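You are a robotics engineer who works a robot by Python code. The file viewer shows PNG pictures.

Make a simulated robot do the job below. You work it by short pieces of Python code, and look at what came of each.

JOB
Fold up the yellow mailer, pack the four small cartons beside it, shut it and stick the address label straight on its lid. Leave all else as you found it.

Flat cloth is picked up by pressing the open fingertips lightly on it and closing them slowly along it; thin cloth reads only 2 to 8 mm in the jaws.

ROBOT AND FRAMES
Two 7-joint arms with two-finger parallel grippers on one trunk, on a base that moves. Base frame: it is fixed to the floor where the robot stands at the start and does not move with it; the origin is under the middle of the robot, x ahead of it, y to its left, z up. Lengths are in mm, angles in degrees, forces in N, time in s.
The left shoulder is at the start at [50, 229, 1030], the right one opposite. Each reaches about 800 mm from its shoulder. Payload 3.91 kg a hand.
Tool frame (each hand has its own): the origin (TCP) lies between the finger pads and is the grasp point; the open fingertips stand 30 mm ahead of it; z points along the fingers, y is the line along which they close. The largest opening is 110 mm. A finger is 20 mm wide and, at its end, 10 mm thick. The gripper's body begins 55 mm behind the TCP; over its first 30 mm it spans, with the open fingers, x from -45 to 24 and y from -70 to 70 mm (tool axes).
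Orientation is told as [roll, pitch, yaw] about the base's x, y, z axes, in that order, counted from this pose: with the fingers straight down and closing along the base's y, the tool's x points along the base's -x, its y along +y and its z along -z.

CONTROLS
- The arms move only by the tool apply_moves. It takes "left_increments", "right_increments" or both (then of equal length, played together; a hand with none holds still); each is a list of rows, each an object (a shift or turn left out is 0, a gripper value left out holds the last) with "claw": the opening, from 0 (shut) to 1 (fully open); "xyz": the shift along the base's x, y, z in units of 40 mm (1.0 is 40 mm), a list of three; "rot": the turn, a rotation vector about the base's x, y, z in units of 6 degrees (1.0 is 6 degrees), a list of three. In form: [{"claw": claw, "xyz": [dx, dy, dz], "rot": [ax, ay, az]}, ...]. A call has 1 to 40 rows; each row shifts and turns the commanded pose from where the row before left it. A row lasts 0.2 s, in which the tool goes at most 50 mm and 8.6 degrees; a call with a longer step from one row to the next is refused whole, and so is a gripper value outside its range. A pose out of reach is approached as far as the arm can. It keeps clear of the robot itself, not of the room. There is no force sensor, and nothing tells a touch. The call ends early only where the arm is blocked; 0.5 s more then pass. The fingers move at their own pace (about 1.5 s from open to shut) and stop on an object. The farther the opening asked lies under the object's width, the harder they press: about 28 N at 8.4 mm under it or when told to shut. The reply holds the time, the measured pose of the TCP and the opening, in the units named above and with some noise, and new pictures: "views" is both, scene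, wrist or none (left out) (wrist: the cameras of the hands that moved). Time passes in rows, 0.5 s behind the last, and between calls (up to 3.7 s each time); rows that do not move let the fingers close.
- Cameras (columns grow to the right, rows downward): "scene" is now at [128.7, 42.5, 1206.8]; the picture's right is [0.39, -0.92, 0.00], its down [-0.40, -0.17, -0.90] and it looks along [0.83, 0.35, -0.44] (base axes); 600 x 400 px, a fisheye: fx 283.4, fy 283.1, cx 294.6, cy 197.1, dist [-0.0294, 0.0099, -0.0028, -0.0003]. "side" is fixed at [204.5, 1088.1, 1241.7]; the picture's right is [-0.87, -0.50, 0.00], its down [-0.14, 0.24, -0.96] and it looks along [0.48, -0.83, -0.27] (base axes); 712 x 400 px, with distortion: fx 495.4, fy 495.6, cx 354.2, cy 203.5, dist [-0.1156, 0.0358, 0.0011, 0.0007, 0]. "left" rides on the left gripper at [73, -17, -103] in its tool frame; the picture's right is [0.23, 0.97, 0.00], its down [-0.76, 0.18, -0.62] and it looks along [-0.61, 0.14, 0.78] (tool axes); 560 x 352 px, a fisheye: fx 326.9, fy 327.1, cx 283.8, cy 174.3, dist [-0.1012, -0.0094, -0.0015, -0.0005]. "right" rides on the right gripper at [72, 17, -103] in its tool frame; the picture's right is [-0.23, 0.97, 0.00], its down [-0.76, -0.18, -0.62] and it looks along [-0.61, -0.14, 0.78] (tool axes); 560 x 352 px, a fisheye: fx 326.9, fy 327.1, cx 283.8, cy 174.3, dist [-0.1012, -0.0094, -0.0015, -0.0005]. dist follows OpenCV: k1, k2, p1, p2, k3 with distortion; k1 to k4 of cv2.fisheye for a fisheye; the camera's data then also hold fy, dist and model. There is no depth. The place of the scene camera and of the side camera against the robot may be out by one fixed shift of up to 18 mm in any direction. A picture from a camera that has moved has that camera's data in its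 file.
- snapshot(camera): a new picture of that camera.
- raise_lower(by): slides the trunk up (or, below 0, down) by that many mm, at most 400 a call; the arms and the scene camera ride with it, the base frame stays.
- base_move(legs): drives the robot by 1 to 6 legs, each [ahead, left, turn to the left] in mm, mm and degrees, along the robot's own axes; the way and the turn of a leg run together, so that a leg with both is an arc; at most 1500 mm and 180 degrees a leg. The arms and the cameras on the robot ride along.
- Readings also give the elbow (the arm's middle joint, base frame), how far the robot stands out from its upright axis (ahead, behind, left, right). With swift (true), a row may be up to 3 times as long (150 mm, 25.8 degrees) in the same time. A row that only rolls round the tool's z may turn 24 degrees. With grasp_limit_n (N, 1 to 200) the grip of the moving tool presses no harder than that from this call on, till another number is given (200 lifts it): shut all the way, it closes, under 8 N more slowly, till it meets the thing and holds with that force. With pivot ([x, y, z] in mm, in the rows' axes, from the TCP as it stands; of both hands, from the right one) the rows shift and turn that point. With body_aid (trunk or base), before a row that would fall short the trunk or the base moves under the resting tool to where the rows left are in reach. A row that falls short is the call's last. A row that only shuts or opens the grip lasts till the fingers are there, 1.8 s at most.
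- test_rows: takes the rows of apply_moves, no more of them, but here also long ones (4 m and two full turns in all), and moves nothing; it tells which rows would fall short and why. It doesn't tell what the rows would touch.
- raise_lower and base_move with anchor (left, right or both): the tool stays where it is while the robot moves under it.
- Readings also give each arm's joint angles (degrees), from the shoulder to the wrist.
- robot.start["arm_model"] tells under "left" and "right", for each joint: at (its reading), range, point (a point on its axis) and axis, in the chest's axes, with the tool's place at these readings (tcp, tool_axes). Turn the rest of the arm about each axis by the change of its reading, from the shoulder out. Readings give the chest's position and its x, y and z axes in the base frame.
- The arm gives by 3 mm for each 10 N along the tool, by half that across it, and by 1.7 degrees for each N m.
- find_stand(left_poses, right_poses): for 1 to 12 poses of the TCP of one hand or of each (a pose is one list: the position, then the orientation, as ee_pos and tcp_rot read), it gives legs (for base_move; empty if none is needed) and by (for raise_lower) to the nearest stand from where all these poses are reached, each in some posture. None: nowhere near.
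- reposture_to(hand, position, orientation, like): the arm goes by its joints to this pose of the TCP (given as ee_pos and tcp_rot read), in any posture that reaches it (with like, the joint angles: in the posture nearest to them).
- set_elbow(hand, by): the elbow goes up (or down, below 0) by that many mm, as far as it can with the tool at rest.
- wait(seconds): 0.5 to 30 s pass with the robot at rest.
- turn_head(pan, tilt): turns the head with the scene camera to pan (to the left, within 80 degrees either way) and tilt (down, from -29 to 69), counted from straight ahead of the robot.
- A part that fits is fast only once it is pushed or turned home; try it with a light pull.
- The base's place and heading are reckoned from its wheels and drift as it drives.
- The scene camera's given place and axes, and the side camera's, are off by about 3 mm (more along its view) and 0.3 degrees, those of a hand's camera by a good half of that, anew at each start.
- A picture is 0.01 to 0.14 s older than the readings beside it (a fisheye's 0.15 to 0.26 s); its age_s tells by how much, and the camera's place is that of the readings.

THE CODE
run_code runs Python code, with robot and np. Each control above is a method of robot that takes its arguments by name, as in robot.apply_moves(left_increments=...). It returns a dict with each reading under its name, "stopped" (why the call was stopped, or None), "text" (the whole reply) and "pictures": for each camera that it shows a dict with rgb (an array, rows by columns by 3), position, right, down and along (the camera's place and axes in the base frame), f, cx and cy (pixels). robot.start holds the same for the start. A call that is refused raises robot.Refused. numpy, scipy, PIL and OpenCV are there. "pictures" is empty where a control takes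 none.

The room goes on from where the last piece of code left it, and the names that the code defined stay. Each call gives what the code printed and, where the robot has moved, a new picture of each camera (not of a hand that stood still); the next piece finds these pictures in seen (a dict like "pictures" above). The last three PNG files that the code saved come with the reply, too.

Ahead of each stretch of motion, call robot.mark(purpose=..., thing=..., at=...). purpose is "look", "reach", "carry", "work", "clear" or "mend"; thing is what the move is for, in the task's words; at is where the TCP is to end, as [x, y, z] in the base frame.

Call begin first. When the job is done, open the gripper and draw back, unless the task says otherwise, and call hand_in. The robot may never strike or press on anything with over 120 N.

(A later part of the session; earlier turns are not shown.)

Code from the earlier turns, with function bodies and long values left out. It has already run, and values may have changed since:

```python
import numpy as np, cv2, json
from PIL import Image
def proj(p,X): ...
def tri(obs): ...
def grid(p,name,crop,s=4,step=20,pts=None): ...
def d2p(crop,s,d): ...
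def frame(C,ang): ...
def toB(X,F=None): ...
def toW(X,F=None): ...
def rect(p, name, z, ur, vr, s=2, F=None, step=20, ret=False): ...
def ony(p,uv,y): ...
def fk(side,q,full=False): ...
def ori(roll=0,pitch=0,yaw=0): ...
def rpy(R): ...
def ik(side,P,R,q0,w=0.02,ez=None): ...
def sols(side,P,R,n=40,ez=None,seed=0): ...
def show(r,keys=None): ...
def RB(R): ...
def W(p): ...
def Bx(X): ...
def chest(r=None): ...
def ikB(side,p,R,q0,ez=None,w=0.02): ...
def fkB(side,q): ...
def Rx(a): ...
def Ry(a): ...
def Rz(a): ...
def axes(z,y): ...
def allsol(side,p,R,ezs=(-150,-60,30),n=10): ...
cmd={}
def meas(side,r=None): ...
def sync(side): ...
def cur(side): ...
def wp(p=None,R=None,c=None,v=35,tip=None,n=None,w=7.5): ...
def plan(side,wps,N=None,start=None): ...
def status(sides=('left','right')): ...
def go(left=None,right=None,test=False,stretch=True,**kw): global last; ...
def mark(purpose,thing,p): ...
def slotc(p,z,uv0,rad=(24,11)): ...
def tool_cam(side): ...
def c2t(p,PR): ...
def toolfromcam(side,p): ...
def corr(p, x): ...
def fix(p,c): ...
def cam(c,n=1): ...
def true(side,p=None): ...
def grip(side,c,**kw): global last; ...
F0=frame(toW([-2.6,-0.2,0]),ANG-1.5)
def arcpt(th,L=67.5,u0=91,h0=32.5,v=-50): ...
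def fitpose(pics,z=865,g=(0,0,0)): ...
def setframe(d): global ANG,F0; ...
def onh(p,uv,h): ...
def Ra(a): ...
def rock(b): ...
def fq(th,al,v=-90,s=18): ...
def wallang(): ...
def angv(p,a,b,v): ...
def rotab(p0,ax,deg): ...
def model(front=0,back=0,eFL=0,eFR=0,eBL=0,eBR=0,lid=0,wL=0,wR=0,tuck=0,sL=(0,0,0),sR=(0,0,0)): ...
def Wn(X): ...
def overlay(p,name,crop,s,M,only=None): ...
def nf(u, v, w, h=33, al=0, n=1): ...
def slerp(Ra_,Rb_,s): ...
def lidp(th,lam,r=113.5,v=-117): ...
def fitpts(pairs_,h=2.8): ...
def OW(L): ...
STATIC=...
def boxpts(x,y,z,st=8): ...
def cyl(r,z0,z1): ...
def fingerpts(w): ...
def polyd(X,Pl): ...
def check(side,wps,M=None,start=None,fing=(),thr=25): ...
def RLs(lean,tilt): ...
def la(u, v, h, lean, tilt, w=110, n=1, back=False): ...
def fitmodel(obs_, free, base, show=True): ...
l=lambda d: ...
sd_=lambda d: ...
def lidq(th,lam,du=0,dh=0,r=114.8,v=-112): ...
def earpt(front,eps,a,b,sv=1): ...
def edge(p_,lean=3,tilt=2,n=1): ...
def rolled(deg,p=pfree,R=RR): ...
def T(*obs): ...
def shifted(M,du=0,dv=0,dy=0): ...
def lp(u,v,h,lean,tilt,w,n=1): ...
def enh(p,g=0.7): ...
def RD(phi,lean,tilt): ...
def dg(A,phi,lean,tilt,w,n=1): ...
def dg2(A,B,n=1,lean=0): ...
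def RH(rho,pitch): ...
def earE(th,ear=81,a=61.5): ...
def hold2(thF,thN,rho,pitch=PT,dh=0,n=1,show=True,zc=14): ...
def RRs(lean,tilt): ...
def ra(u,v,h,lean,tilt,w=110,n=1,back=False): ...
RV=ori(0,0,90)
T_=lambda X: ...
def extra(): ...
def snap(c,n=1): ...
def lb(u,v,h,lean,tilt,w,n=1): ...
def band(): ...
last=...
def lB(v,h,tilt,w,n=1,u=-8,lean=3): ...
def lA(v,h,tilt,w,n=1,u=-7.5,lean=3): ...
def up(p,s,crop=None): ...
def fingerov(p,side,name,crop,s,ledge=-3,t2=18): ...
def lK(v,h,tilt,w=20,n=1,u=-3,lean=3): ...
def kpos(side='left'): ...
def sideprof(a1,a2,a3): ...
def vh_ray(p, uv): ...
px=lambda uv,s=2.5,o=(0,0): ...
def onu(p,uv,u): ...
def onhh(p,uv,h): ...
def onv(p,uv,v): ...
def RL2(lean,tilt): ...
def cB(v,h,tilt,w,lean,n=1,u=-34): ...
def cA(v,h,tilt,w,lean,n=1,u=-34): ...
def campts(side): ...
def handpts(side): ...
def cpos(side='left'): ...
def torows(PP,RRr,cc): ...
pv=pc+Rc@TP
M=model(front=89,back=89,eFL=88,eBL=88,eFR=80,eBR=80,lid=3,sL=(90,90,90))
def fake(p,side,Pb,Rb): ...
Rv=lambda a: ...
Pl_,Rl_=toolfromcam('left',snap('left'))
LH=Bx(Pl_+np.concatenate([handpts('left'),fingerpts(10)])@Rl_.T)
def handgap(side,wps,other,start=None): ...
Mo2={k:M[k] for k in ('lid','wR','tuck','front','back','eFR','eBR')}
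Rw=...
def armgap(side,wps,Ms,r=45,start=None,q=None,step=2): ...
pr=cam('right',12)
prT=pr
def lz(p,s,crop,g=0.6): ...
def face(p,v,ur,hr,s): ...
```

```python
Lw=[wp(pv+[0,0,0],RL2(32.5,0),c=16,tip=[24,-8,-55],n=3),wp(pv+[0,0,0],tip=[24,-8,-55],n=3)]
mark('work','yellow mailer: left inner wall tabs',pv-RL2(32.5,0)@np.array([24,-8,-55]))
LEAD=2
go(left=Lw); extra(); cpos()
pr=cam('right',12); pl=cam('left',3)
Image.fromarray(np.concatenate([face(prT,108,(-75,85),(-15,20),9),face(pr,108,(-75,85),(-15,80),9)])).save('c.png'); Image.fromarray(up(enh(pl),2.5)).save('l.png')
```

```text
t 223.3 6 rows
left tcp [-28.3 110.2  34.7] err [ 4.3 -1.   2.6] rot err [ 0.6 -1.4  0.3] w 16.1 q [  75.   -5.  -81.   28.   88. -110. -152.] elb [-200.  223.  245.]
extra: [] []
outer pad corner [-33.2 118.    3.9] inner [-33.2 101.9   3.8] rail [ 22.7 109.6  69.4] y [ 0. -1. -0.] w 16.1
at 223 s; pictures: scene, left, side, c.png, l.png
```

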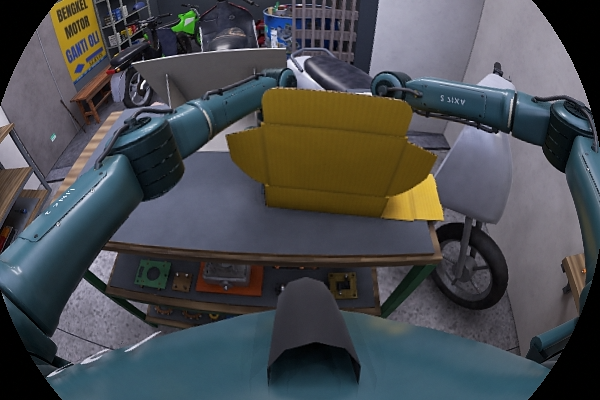

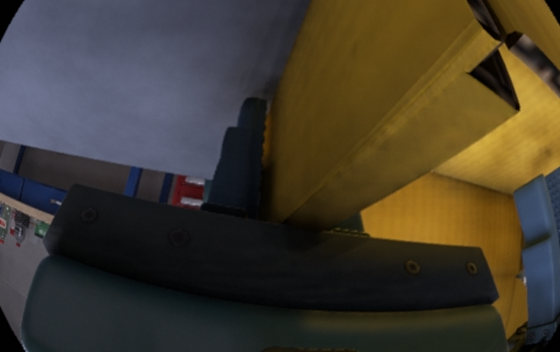

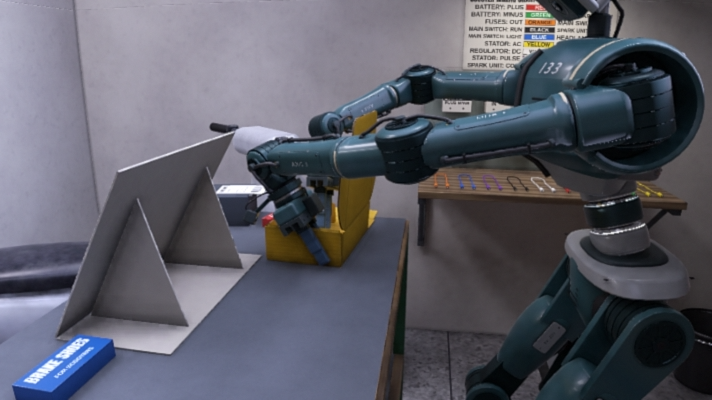

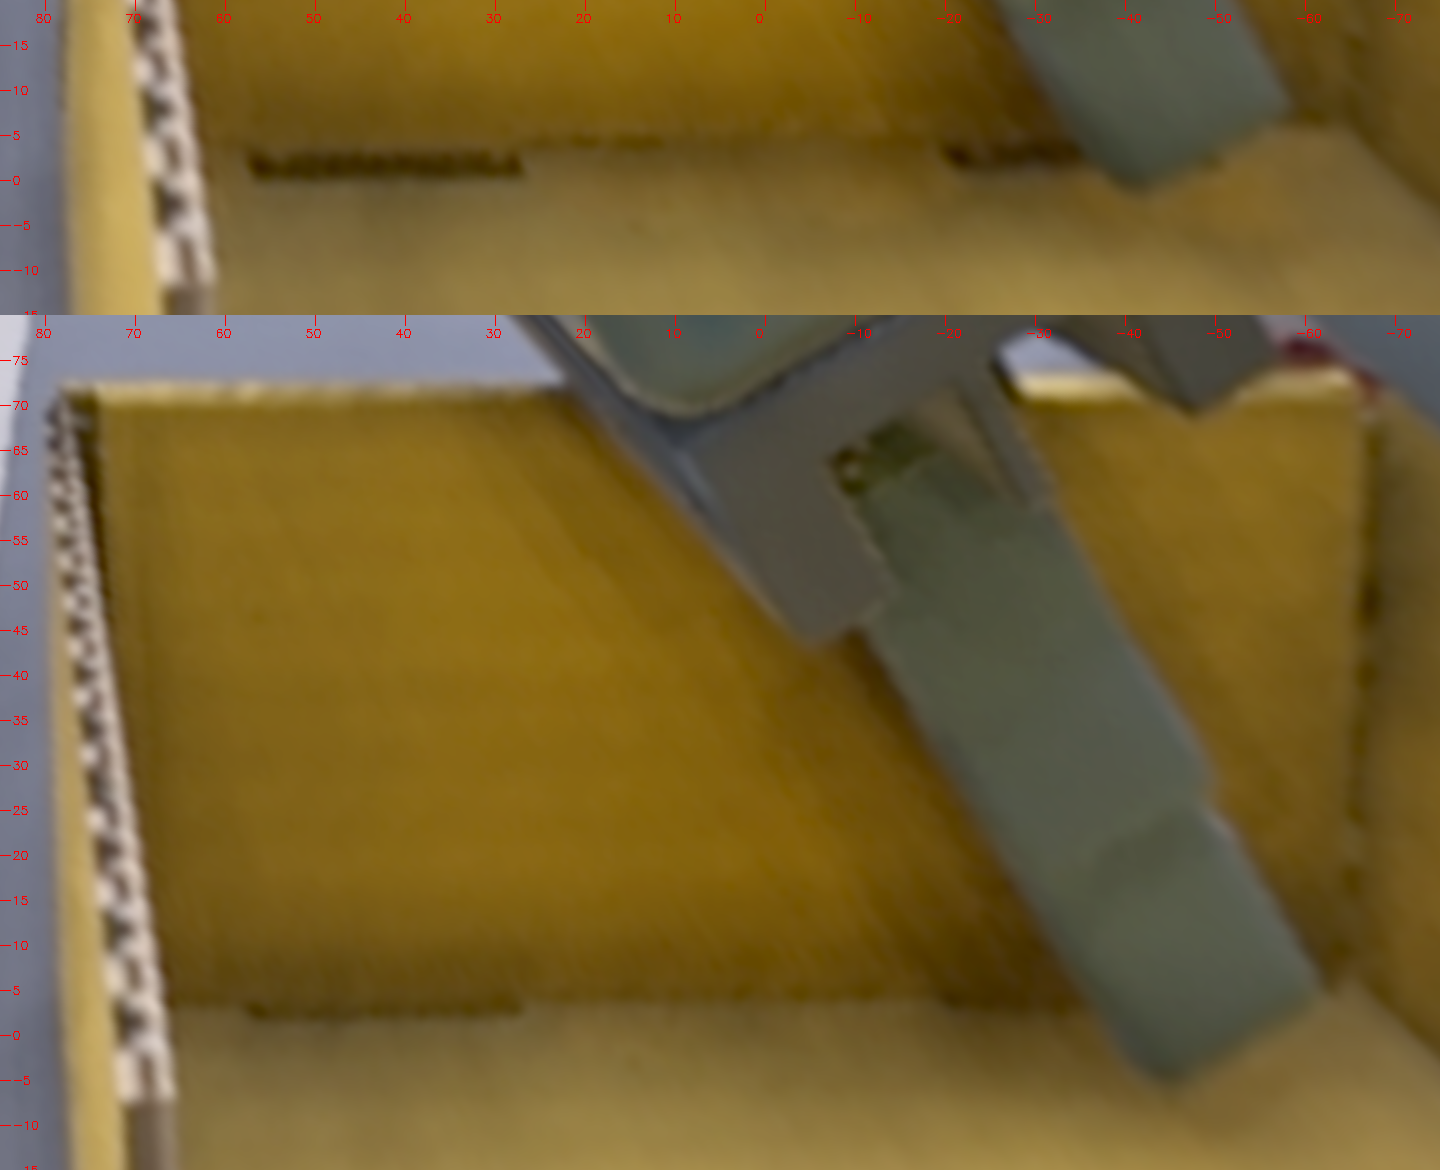

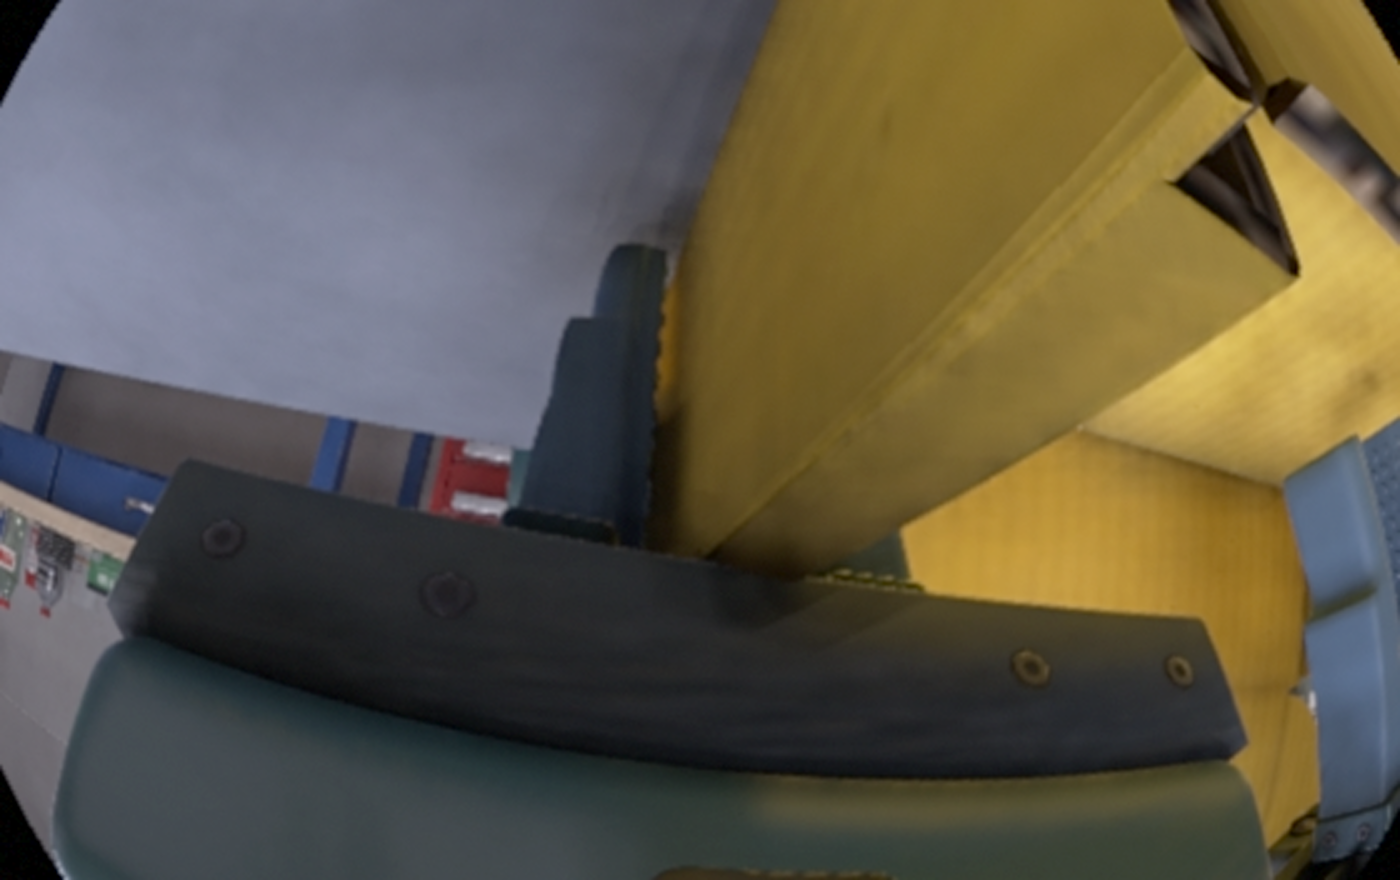

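```python
pd=cam('side',4); ps=cam('scene',4)
Image.fromarray(up(enh(pr,0.8),2.5)).save('r.png'); Image.fromarray(up(enh(pd),5,(200,90,400,280))).save('d.png'); Image.fromarray(up(enh(ps),5,(220,70,460,230))).save('s.png')
```

```text
at 223 s; pictures: r.png, d.png, s.png
```

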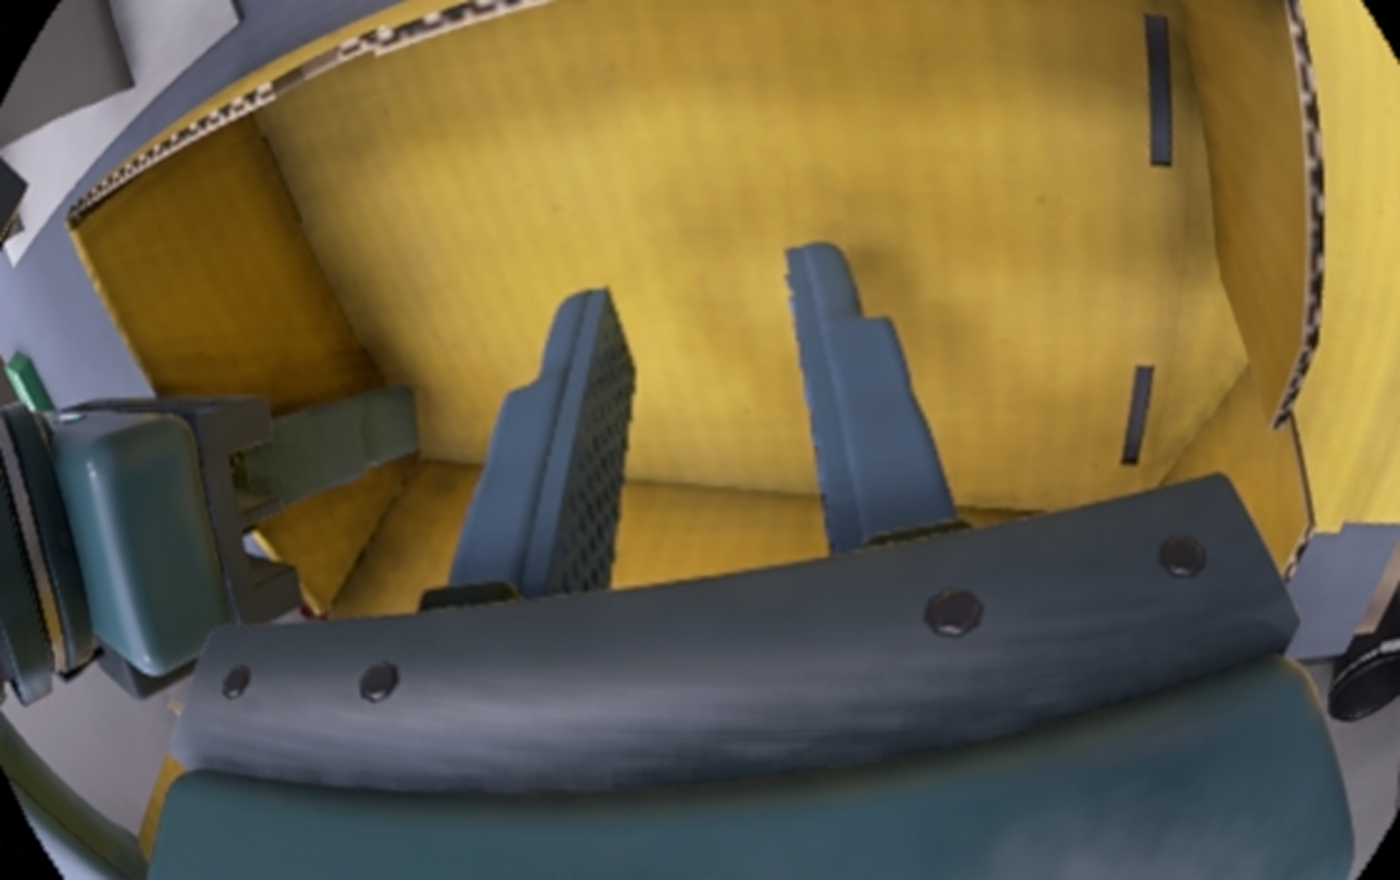

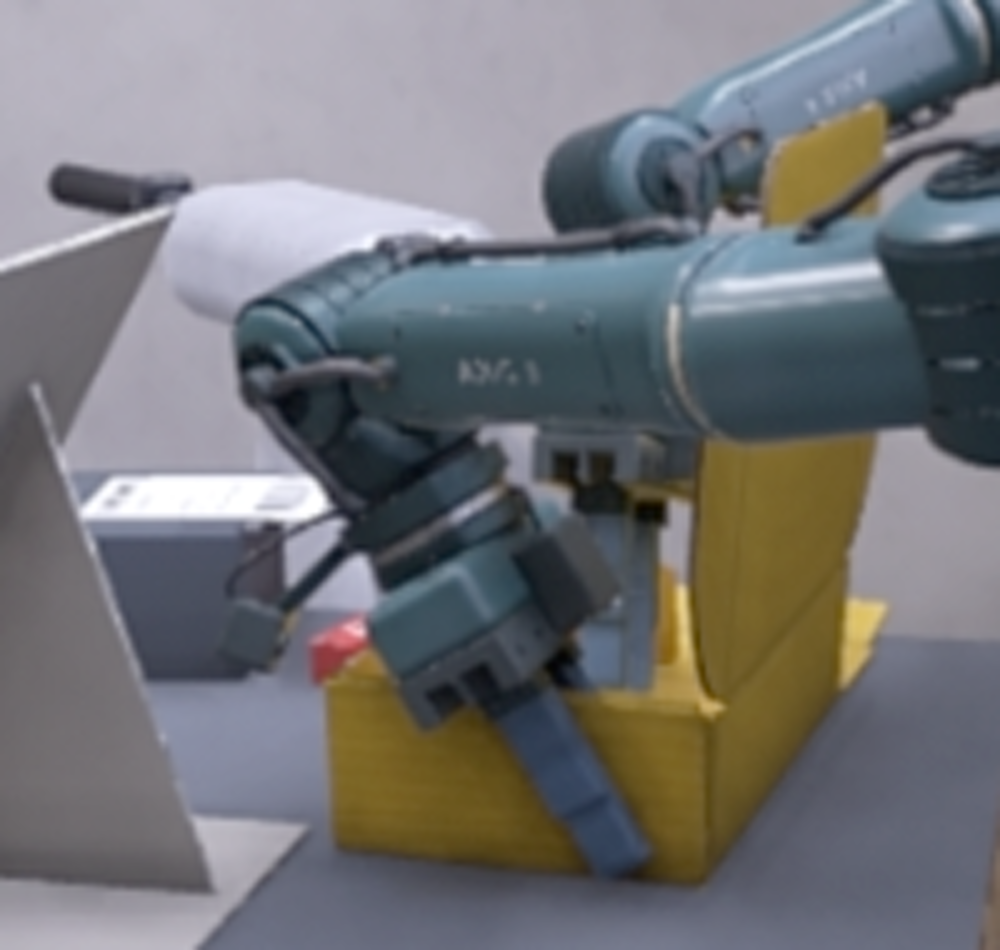

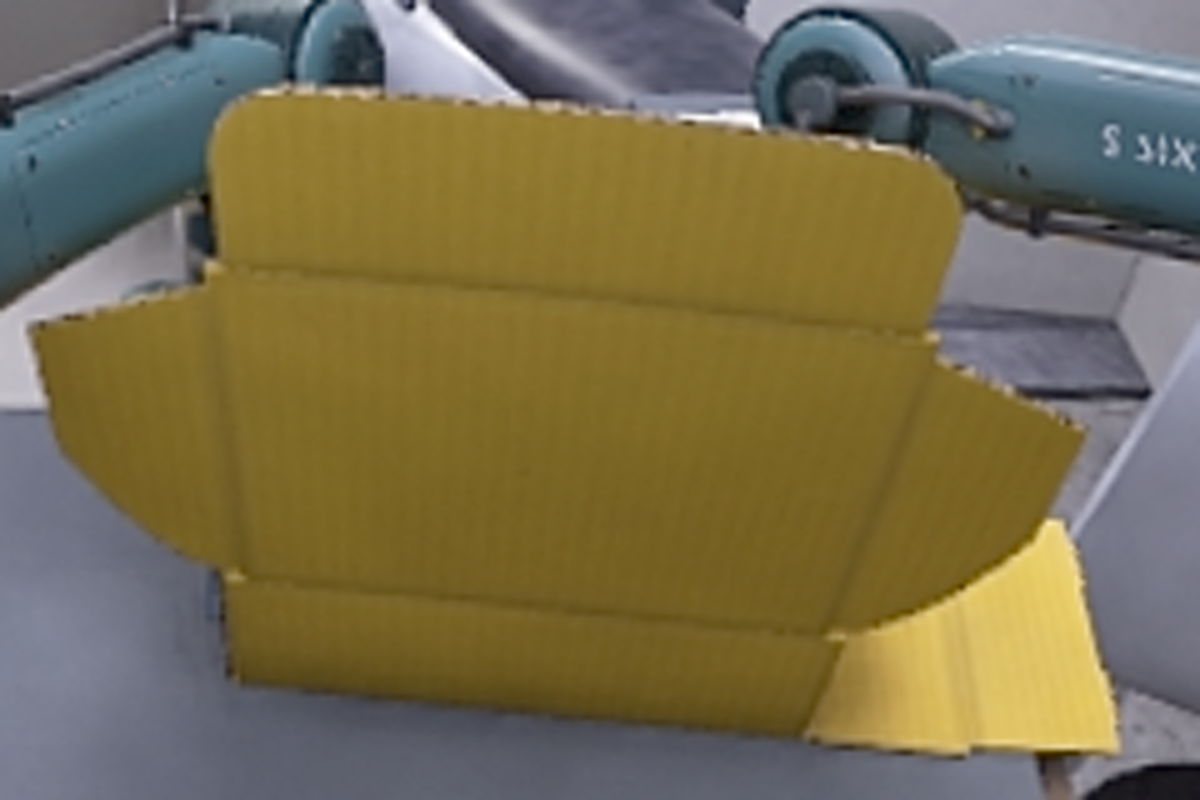

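```python
sx=lambda uv:px(uv,5,(220,70)); dx=lambda uv:px(uv,5,(200,90))
obs=[(pr,None,(54,-108.5,3),px((1156,15))),(pr,None,(24,-108.5,3),px((1161,165))),(pr,None,(-24,-108.5,3),px((1145,367))),(pr,None,(-54,-108.5,3),px((1130,463))),(pr,None,(24,106.2,3),px((302,222))),
 (pr,'front',2,px((70,215))),(pr,'eFR',3,px((1278,428))),
 (ps,'back',3,sx((237,681))),(ps,'back',0,sx((808,738))),(ps,'back',1,sx((845,638))),(ps,'back',2,sx((225,577))),(ps,'lid',2,sx((208,266))),(ps,'lid',1,sx((938,338))),
 (pd,'back',3,dx((707,881))),(pd,'back',0,dx((838,692))),(pd,'back',1,dx((848,560))),(pd,'back',2,dx((718,712)))]
o=fitmodel(obs,dict(du=0,dv=0,dy=0,front=87,back=86,lid=2,eFR=80),dict(eFL=90,eBL=90,eBR=80,sL=(90,90,90)))
M=shifted(model(front=o['front'],back=o['back'],lid=o['lid'],eFR=o['eFR'],eFL=90,eBL=90,eBR=80,sL=(90,90,90)),o['du'],o['dv'],o['dy'])
overlay(enh(pr),'r.png',np.array([0,0,560,260]),2.6,M,only=('base','front','back','eFR','eBR','iL','oR'))
```

```text
{'du': 2.0, 'dv': 0.9, 'dy': -0.8, 'front': 88.9, 'back': 86.3, 'lid': -1.2, 'eFR': 80.7} res [ 0.  -0.1  0.2 -0.7  0.3 -0.5 -0.3  0.5  0.4 -0.5 -1.7  0.7  0.   0.7  0.4  0.7 -1.2  0.4  0.2  0.1 -0.4  0.  -1.5 -0.6  1.5 -0.1  0.  -0.2 -0.3  0.3 -0.1
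 -1.6 -0.  -0.3]
at 223 s; pictures: r.png
```

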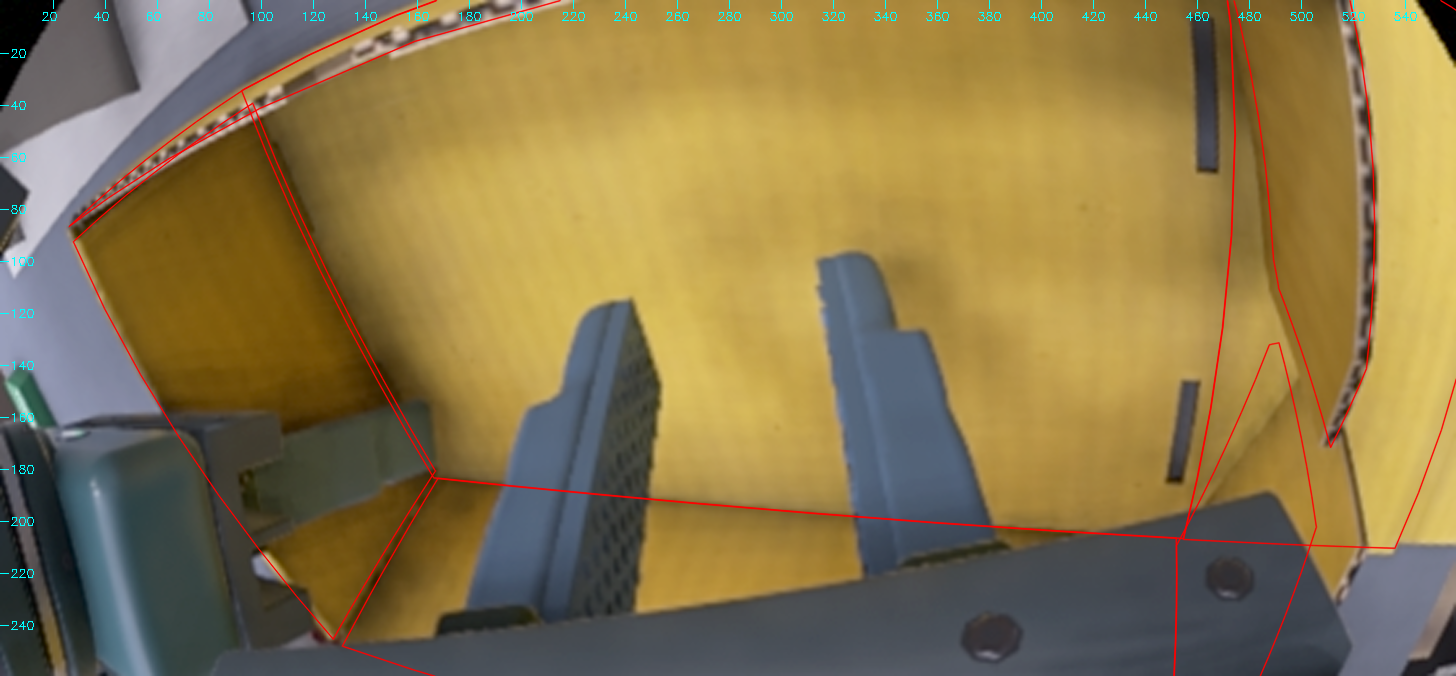

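```python
setframe([o['du'],o['dv'],o['dy']])
M=model(front=88.9,back=86.3,lid=-1.2,eFR=80.7,eFL=90,eBL=90,eBR=72,sL=(90,90,90))
print(cur('left')[0]); cpos()
pA=Bx(cmd['left'][0]+cmd['left'][1]@np.array([10,8,30])); print('cmd A corner',pA)
Lw=[cA(99.5,8,0,18,30,2,-40),cA(76,9,-2.5,90,27,5,-38),cA(76,-3.5,-2.5,90,27,3,-38),cA(76,-3.5,-2.5,90,27,1,-38)]
Mo={k:M[k] for k in ('lid','wL','tuck','front','back','oL')}
check('left',Lw,Mo,fing=('back',),thr=30); armgap('left',Lw,Mo,r=35)
LEAD=1
mark('work','yellow mailer: hold its floor down',[-33,123,33])
go(left=Lw); extra(); cpos()
pr=cam('right',8); pl=cam('left',3)
Image.fromarray(face(pr,107,(-80,80),(-15,80),9)).save('c.png'); Image.fromarray(up(enh(pl),2.5)).save('l.png')
```

```text
[-36.1 109.8  32.1]
outer pad corner [-36.9 116.6   3.9] inner [-36.6 100.5   3.8] rail [ 19.1 109.   69.4] y [ 0. -1. -0.] w 16.1
cmd A corner [-43.7 101.7   1.5]
left 11 rows {'signboard': (26.8, 3), 'gusR': (21.7, 10), 'front': (9.5, 0), 'f:back': (13.7, 0), 'oL': (0.5, 0), 'hmin': (59.1, 0), 'f:hmin': (-0.9, 11)}
forearm {'lid': (29.1, 0), 'wL': (-2.7, 0), 'tuck': (33.7, 0)} q end [  75.    1.  -82.   40.   87. -108. -147.]
t 225.8 11 rows
left tcp [-33.4 121.8  36.3] err [-0.1  0.2  3.6] rot err [-0.7  0.1 -0.2] w 89.1 q [  76.    1.  -84.   40.   90. -107. -147.] elb [-209.  254.  246.]
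extra: [] []
outer pad corner [-35.6 165.1   6.3] inner [-35.7  76.    3.5] rail [ 15.4 118.3  74.2] y [-0. -1. -0.] w 89.1
at 226 s; pictures: scene, left, side, c.png, l.png
```

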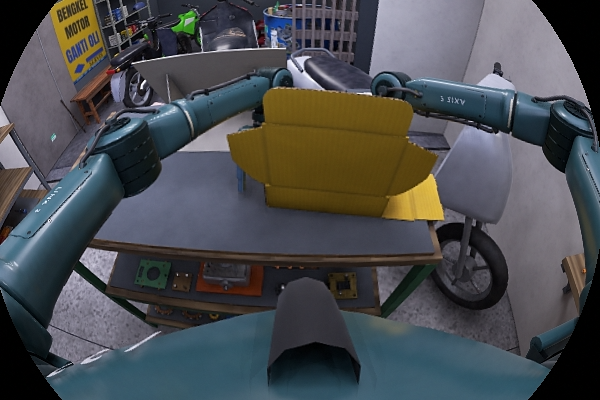

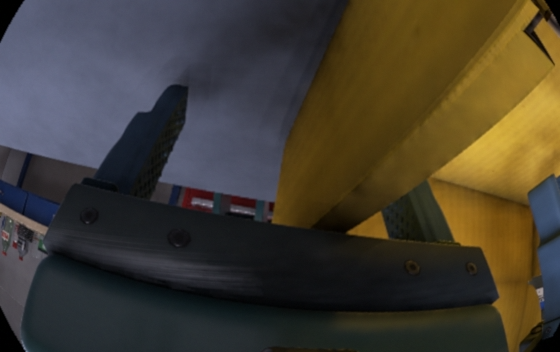

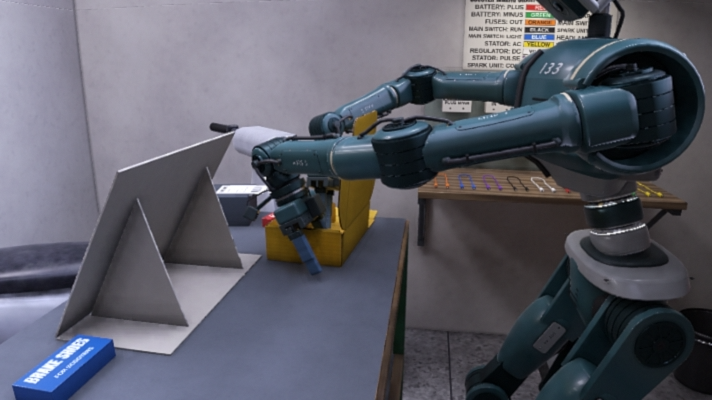

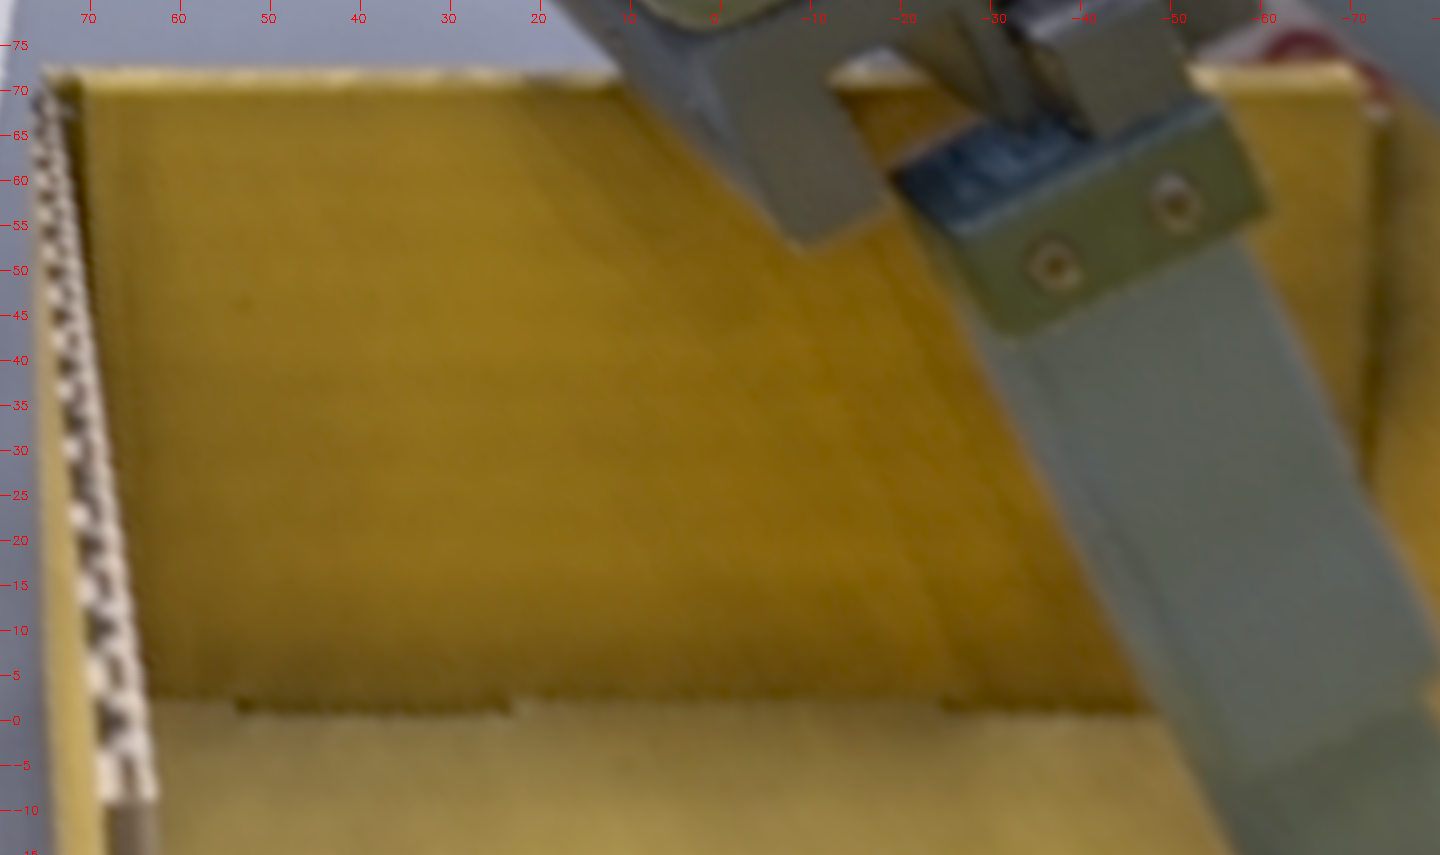

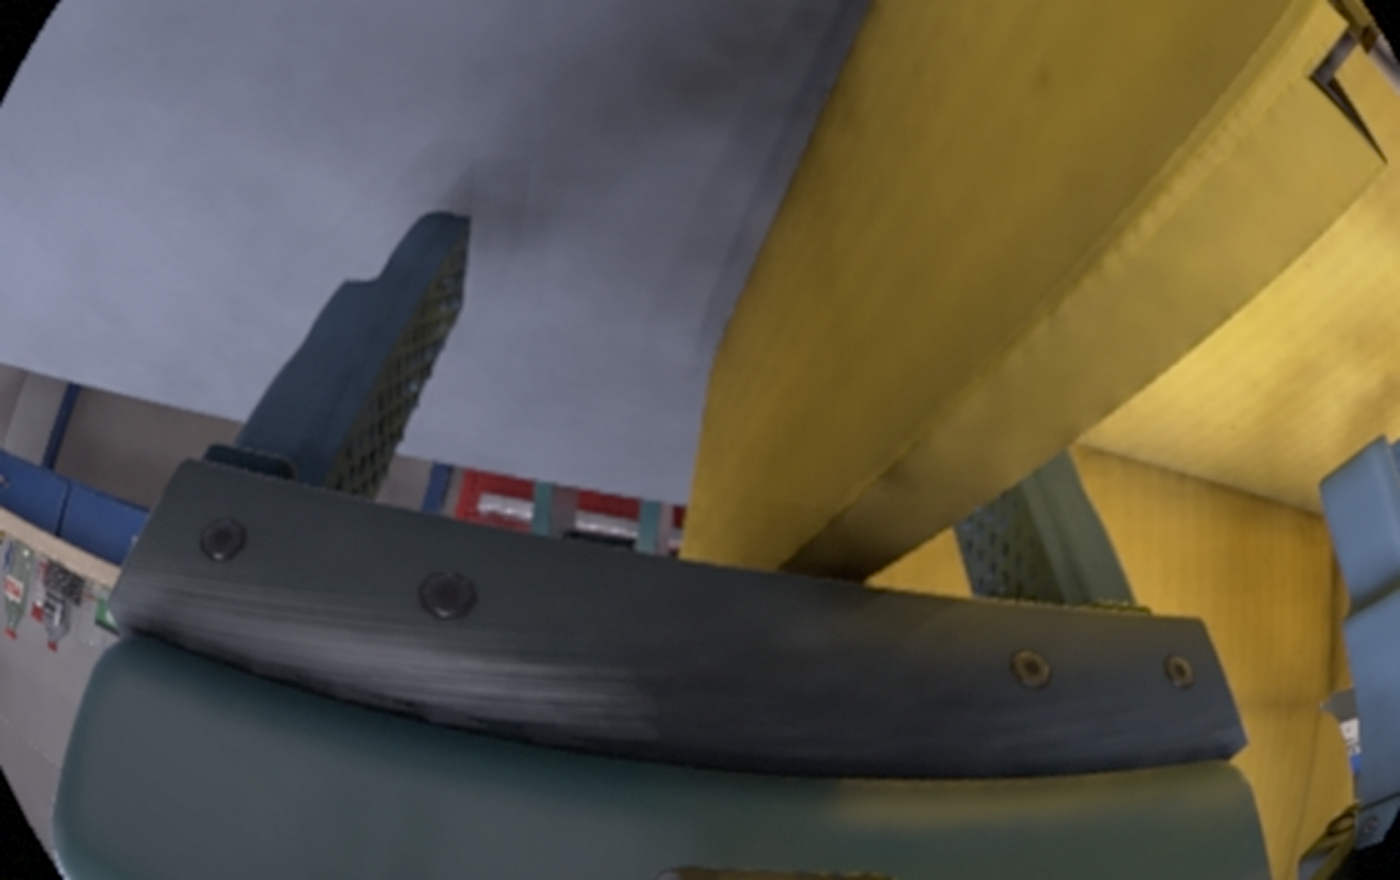

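```python
ps=cam('scene',6); pd=cam('side',6)
def ticks(p,s,crop,g=0.7):
    im=up(enh(p,g),s,crop).copy()
    for u in range((crop[0]//20+1)*20,crop[2],20):
        x=int((u-crop[0]+.5)*s); cv2.line(im,(x,0),(x,8),(0,255,255),1); cv2.putText(im,str(u),(x-12,20),0,.4,(0,255,255),1)
    for v in range((crop[1]//20+1)*20,crop[3],20):
        y=int((v-crop[1]+.5)*s); cv2.line(im,(0,y),(8,y),(0,255,255),1); cv2.putText(im,str(v),(10,y+4),0,.4,(0,255,255),1)
    return im
Image.fromarray(ticks(ps,4,(360,60,600,330))).save('s.png'); Image.fromarray(ticks(pd,5,(190,90,440,280))).save('d.png')
print(Bx(ps['position']),Bx(pd['position']))
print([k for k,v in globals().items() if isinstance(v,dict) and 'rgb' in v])
```

```text
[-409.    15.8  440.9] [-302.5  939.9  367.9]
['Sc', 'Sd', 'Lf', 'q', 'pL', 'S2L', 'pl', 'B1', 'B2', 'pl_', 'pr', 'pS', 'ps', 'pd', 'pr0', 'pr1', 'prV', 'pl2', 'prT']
at 226 s; pictures: s.png, d.png
```

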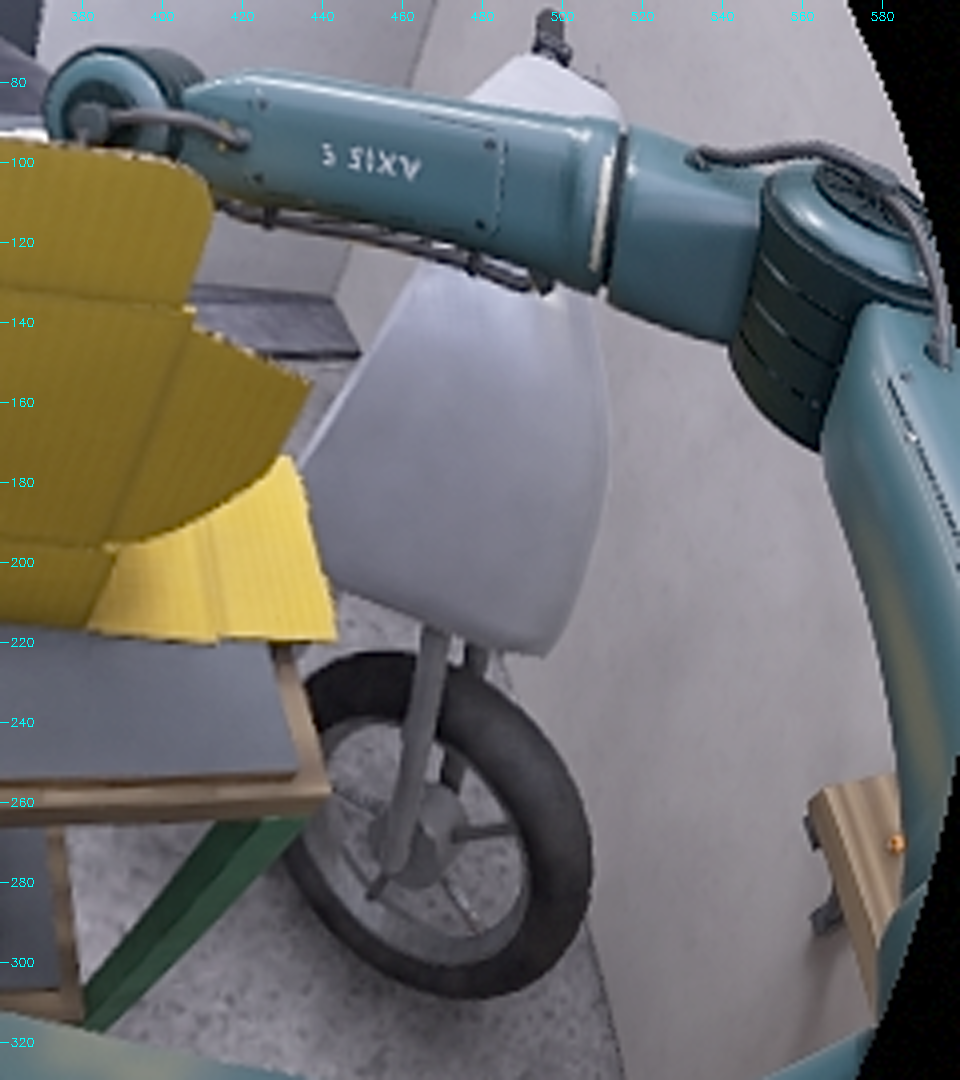

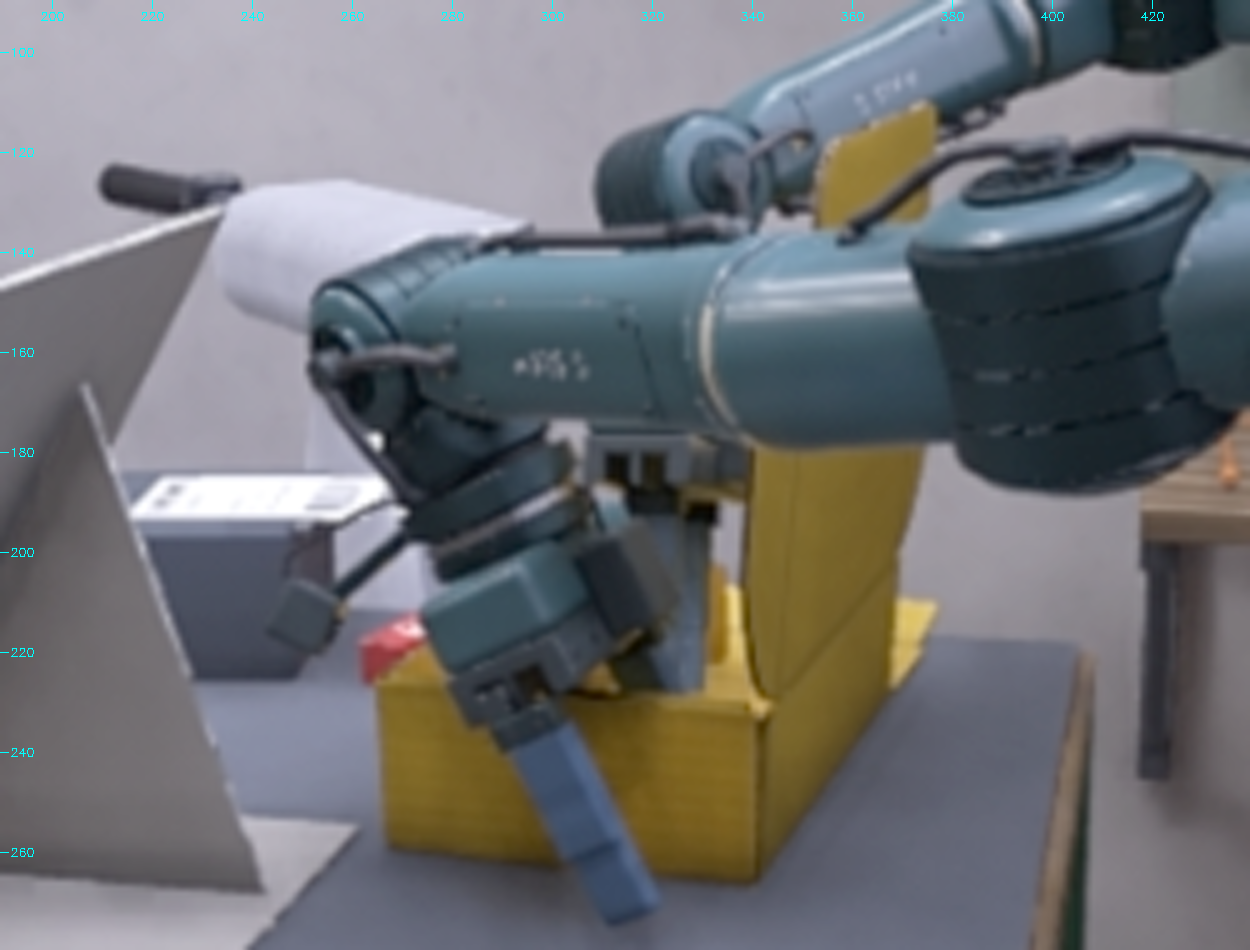

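```python
s4=lambda uv:px(uv,4,(360,60)); d5=lambda uv:px(uv,5,(190,90))
print('bench edge',onhh(ps,s4((291,646)),-2),onhh(ps,s4((330,793)),-2),'mat',onhh(ps,s4((272,646)),1),onhh(ps,s4((298,772)),1))
print('wall corner',onhh(ps,s4((337,638)),2.3),onhh(ps,s4((288,457)),2.3),'side',onhh(pd,d5((938,602)),2.3))
print('wheel foot',onhh(ps,s4((400,960)),-862),'hub',onhh(ps,s4((420,840)),-862+270))
for uv in ((545,655),(610,430),(335,590),(420,270)):
    print(uv,[np.round(onu(ps,s4(uv),u)) for u in (100,200,300,400)])
for uv in ((530,228),(470,600),(215,260)):
    print('side',uv,[np.round(onv(pd,d5(uv),v)) for v in (-260,-400,-550)])
print('wall base',onhh(ps,s4((590,940)),-862),onhh(ps,s4((625,1075)),-862),onhh(ps,s4((497,660)),-862))
for nm in ('prV','pr0','pr1'): print(nm,Bx(globals()[nm]['position']))
```

```text
bench edge [ -68.  -230.5   -2. ] [-155.1 -238.4   -2. ] mat [ -71.4 -217.4    1. ] [-145.9 -220.4    1. ]
wall corner [ -63.3 -257.8    2.3] [  71.1 -255.5    2.3] side [ -67.9 -261.5    2.3]
wheel foot [  81.  -810.2 -862. ] hub [ 125.7 -690.9 -592. ]
(545, 655) [array([ 100., -602., -203.]), array([ 200., -723., -330.]), array([ 300., -845., -456.]), array([ 400., -966., -583.])]
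(610, 430) [array([ 100., -507.,   45.]), array([ 200., -610.,  -33.]), array([ 300., -712., -111.]), array([ 400., -815., -189.])]
(335, 590) [array([ 100., -360., -149.]), array([ 200., -434., -264.]), array([ 300., -508., -380.]), array([ 400., -581., -496.])]
(420, 270) [array([ 100., -304.,  133.]), array([ 200., -367.,   72.]), array([ 300., -429.,   12.]), array([ 400., -492.,  -49.])]
side (530, 228) [array([ 149., -260.,  188.]), array([ 202., -400.,  167.]), array([ 258., -550.,  145.])]
side (470, 600) [array([ 190., -260.,  -15.]), array([ 247., -400.,  -60.]), array([ 309., -550., -108.])]
side (215, 260) [array([ 331., -260.,  165.]), array([ 404., -400.,  142.]), array([ 484., -550.,  116.])]
wall base [   97.3 -1172.5  -862. ] [ -119.4 -1200.9  -862. ] [  601.3 -1116.6  -862. ]
prV [ -17.  -214.8  223.6]
pr0 [ -70.3 -273.8   45. ]
pr1 [ -71.4 -274.1   44.6]
at 226 s; pictures: none, as the robot has not moved
```

```python
Pl_,Rl_=toolfromcam('left',snap('left')); LH=Bx(Pl_+np.concatenate([handpts('left'),fingerpts(90)])@Rl_.T)
print(cur('right'))
UE=-2.5
Rw=[wp([4,-55,98],slerp(RRs(3,8),RV,0.15),c=28,n=3),wp([2,-115,112],slerp(RRs(2,0),RV,0.62),c=26,n=5),wp([UE,-152,100],slerp(RRs(2,0),RV,0.95),c=26,n=4),wp([UE,-152,73],RV,c=26,n=2),
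    wp([UE,-124,71],c=26,n=1.8),wp([UE,-97,71],c=40,n=1.8),wp([UE,-79,71],c=75,n=2.6),wp([UE,-74,71],c=110,n=2.8),wp([UE,-74,71],n=2)]
Mo2={k:M[k] for k in ('lid','wR','tuck','front','back','eFR','eBR')}
check('right',Rw[:4],Mo2,fing=('eFR','eBR','front','back'),thr=30); check('right',Rw,Mo2,fing=('front','back'),thr=30); handgap('right',Rw,LH); armgap('right',Rw,Mo2,r=38); go(right=Rw,test=True);
```

```text
(array([  2.5, -32.9,  55. ]), array([[ 1. , -0. , -0.1],
       [ 0. , -0.9,  0.3],
       [-0.1, -0.3, -0.9]]))
right 14 rows {'lid': (23.5, 14), 'wR': (10.2, 11), 'eFR': (17.7, 0), 'f:eFR': (16.7, 9), 'eBR': (24.2, 0), 'f:eBR': (9.6, 14), 'hmin': (82.9, 0), 'f:hmin': (17.9, 0)}
right 25 rows {'lid': (10.3, 16), 'wR': (10.2, 11), 'f:front': (6.0, 25), 'f:back': (4.8, 25), 'eFR': (17.7, 0), 'eBR': (24.2, 0), 'hmin': (82.9, 0), 'f:hmin': (17.9, 0)}
gap to other hand 31.0 0
forearm {'tuck': (30.1, 24)} q end [ 104.   25. -123.   85.  -73.   65.  150.]
25 rows; every row is in reach
at 226 s; pictures: scene, side
```

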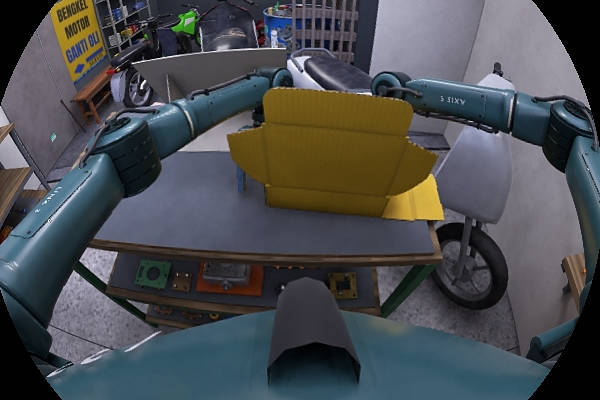

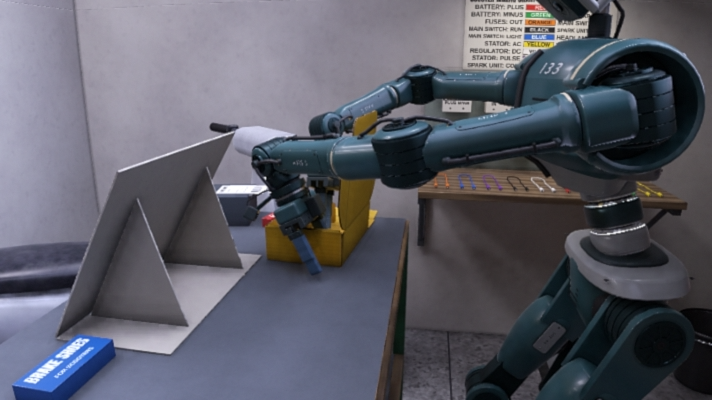

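```python
LEAD=2
mark('work','yellow mailer: right ears',[UE,-74,71])
go(right=Rw); extra()
pr=cam('right',3); Image.fromarray(up(enh(pr,0.8),2.5)).save('r.png'); status(['left'])
```

```text
t 231.7 25 rows
right tcp [ -2.  -75.7  72.6] err [ 0.5 -1.7  1.6] rot err [ 0.3 -0.3  0. ] w 109.8 q [ 105.   25. -124.   85.  -72.   65.  149.] elb [-158. -301.  381.]
extra: [] []
left tcp [-33.3 121.7  36.2] err [-0.   0.1  3.5] rot err [-0.9  0.  -0.2] w 89.2 q [  76.    1.  -84.   40.   90. -107. -147.] elb [-208.  255.  245.]
at 232 s; pictures: scene, right, side, r.png
```

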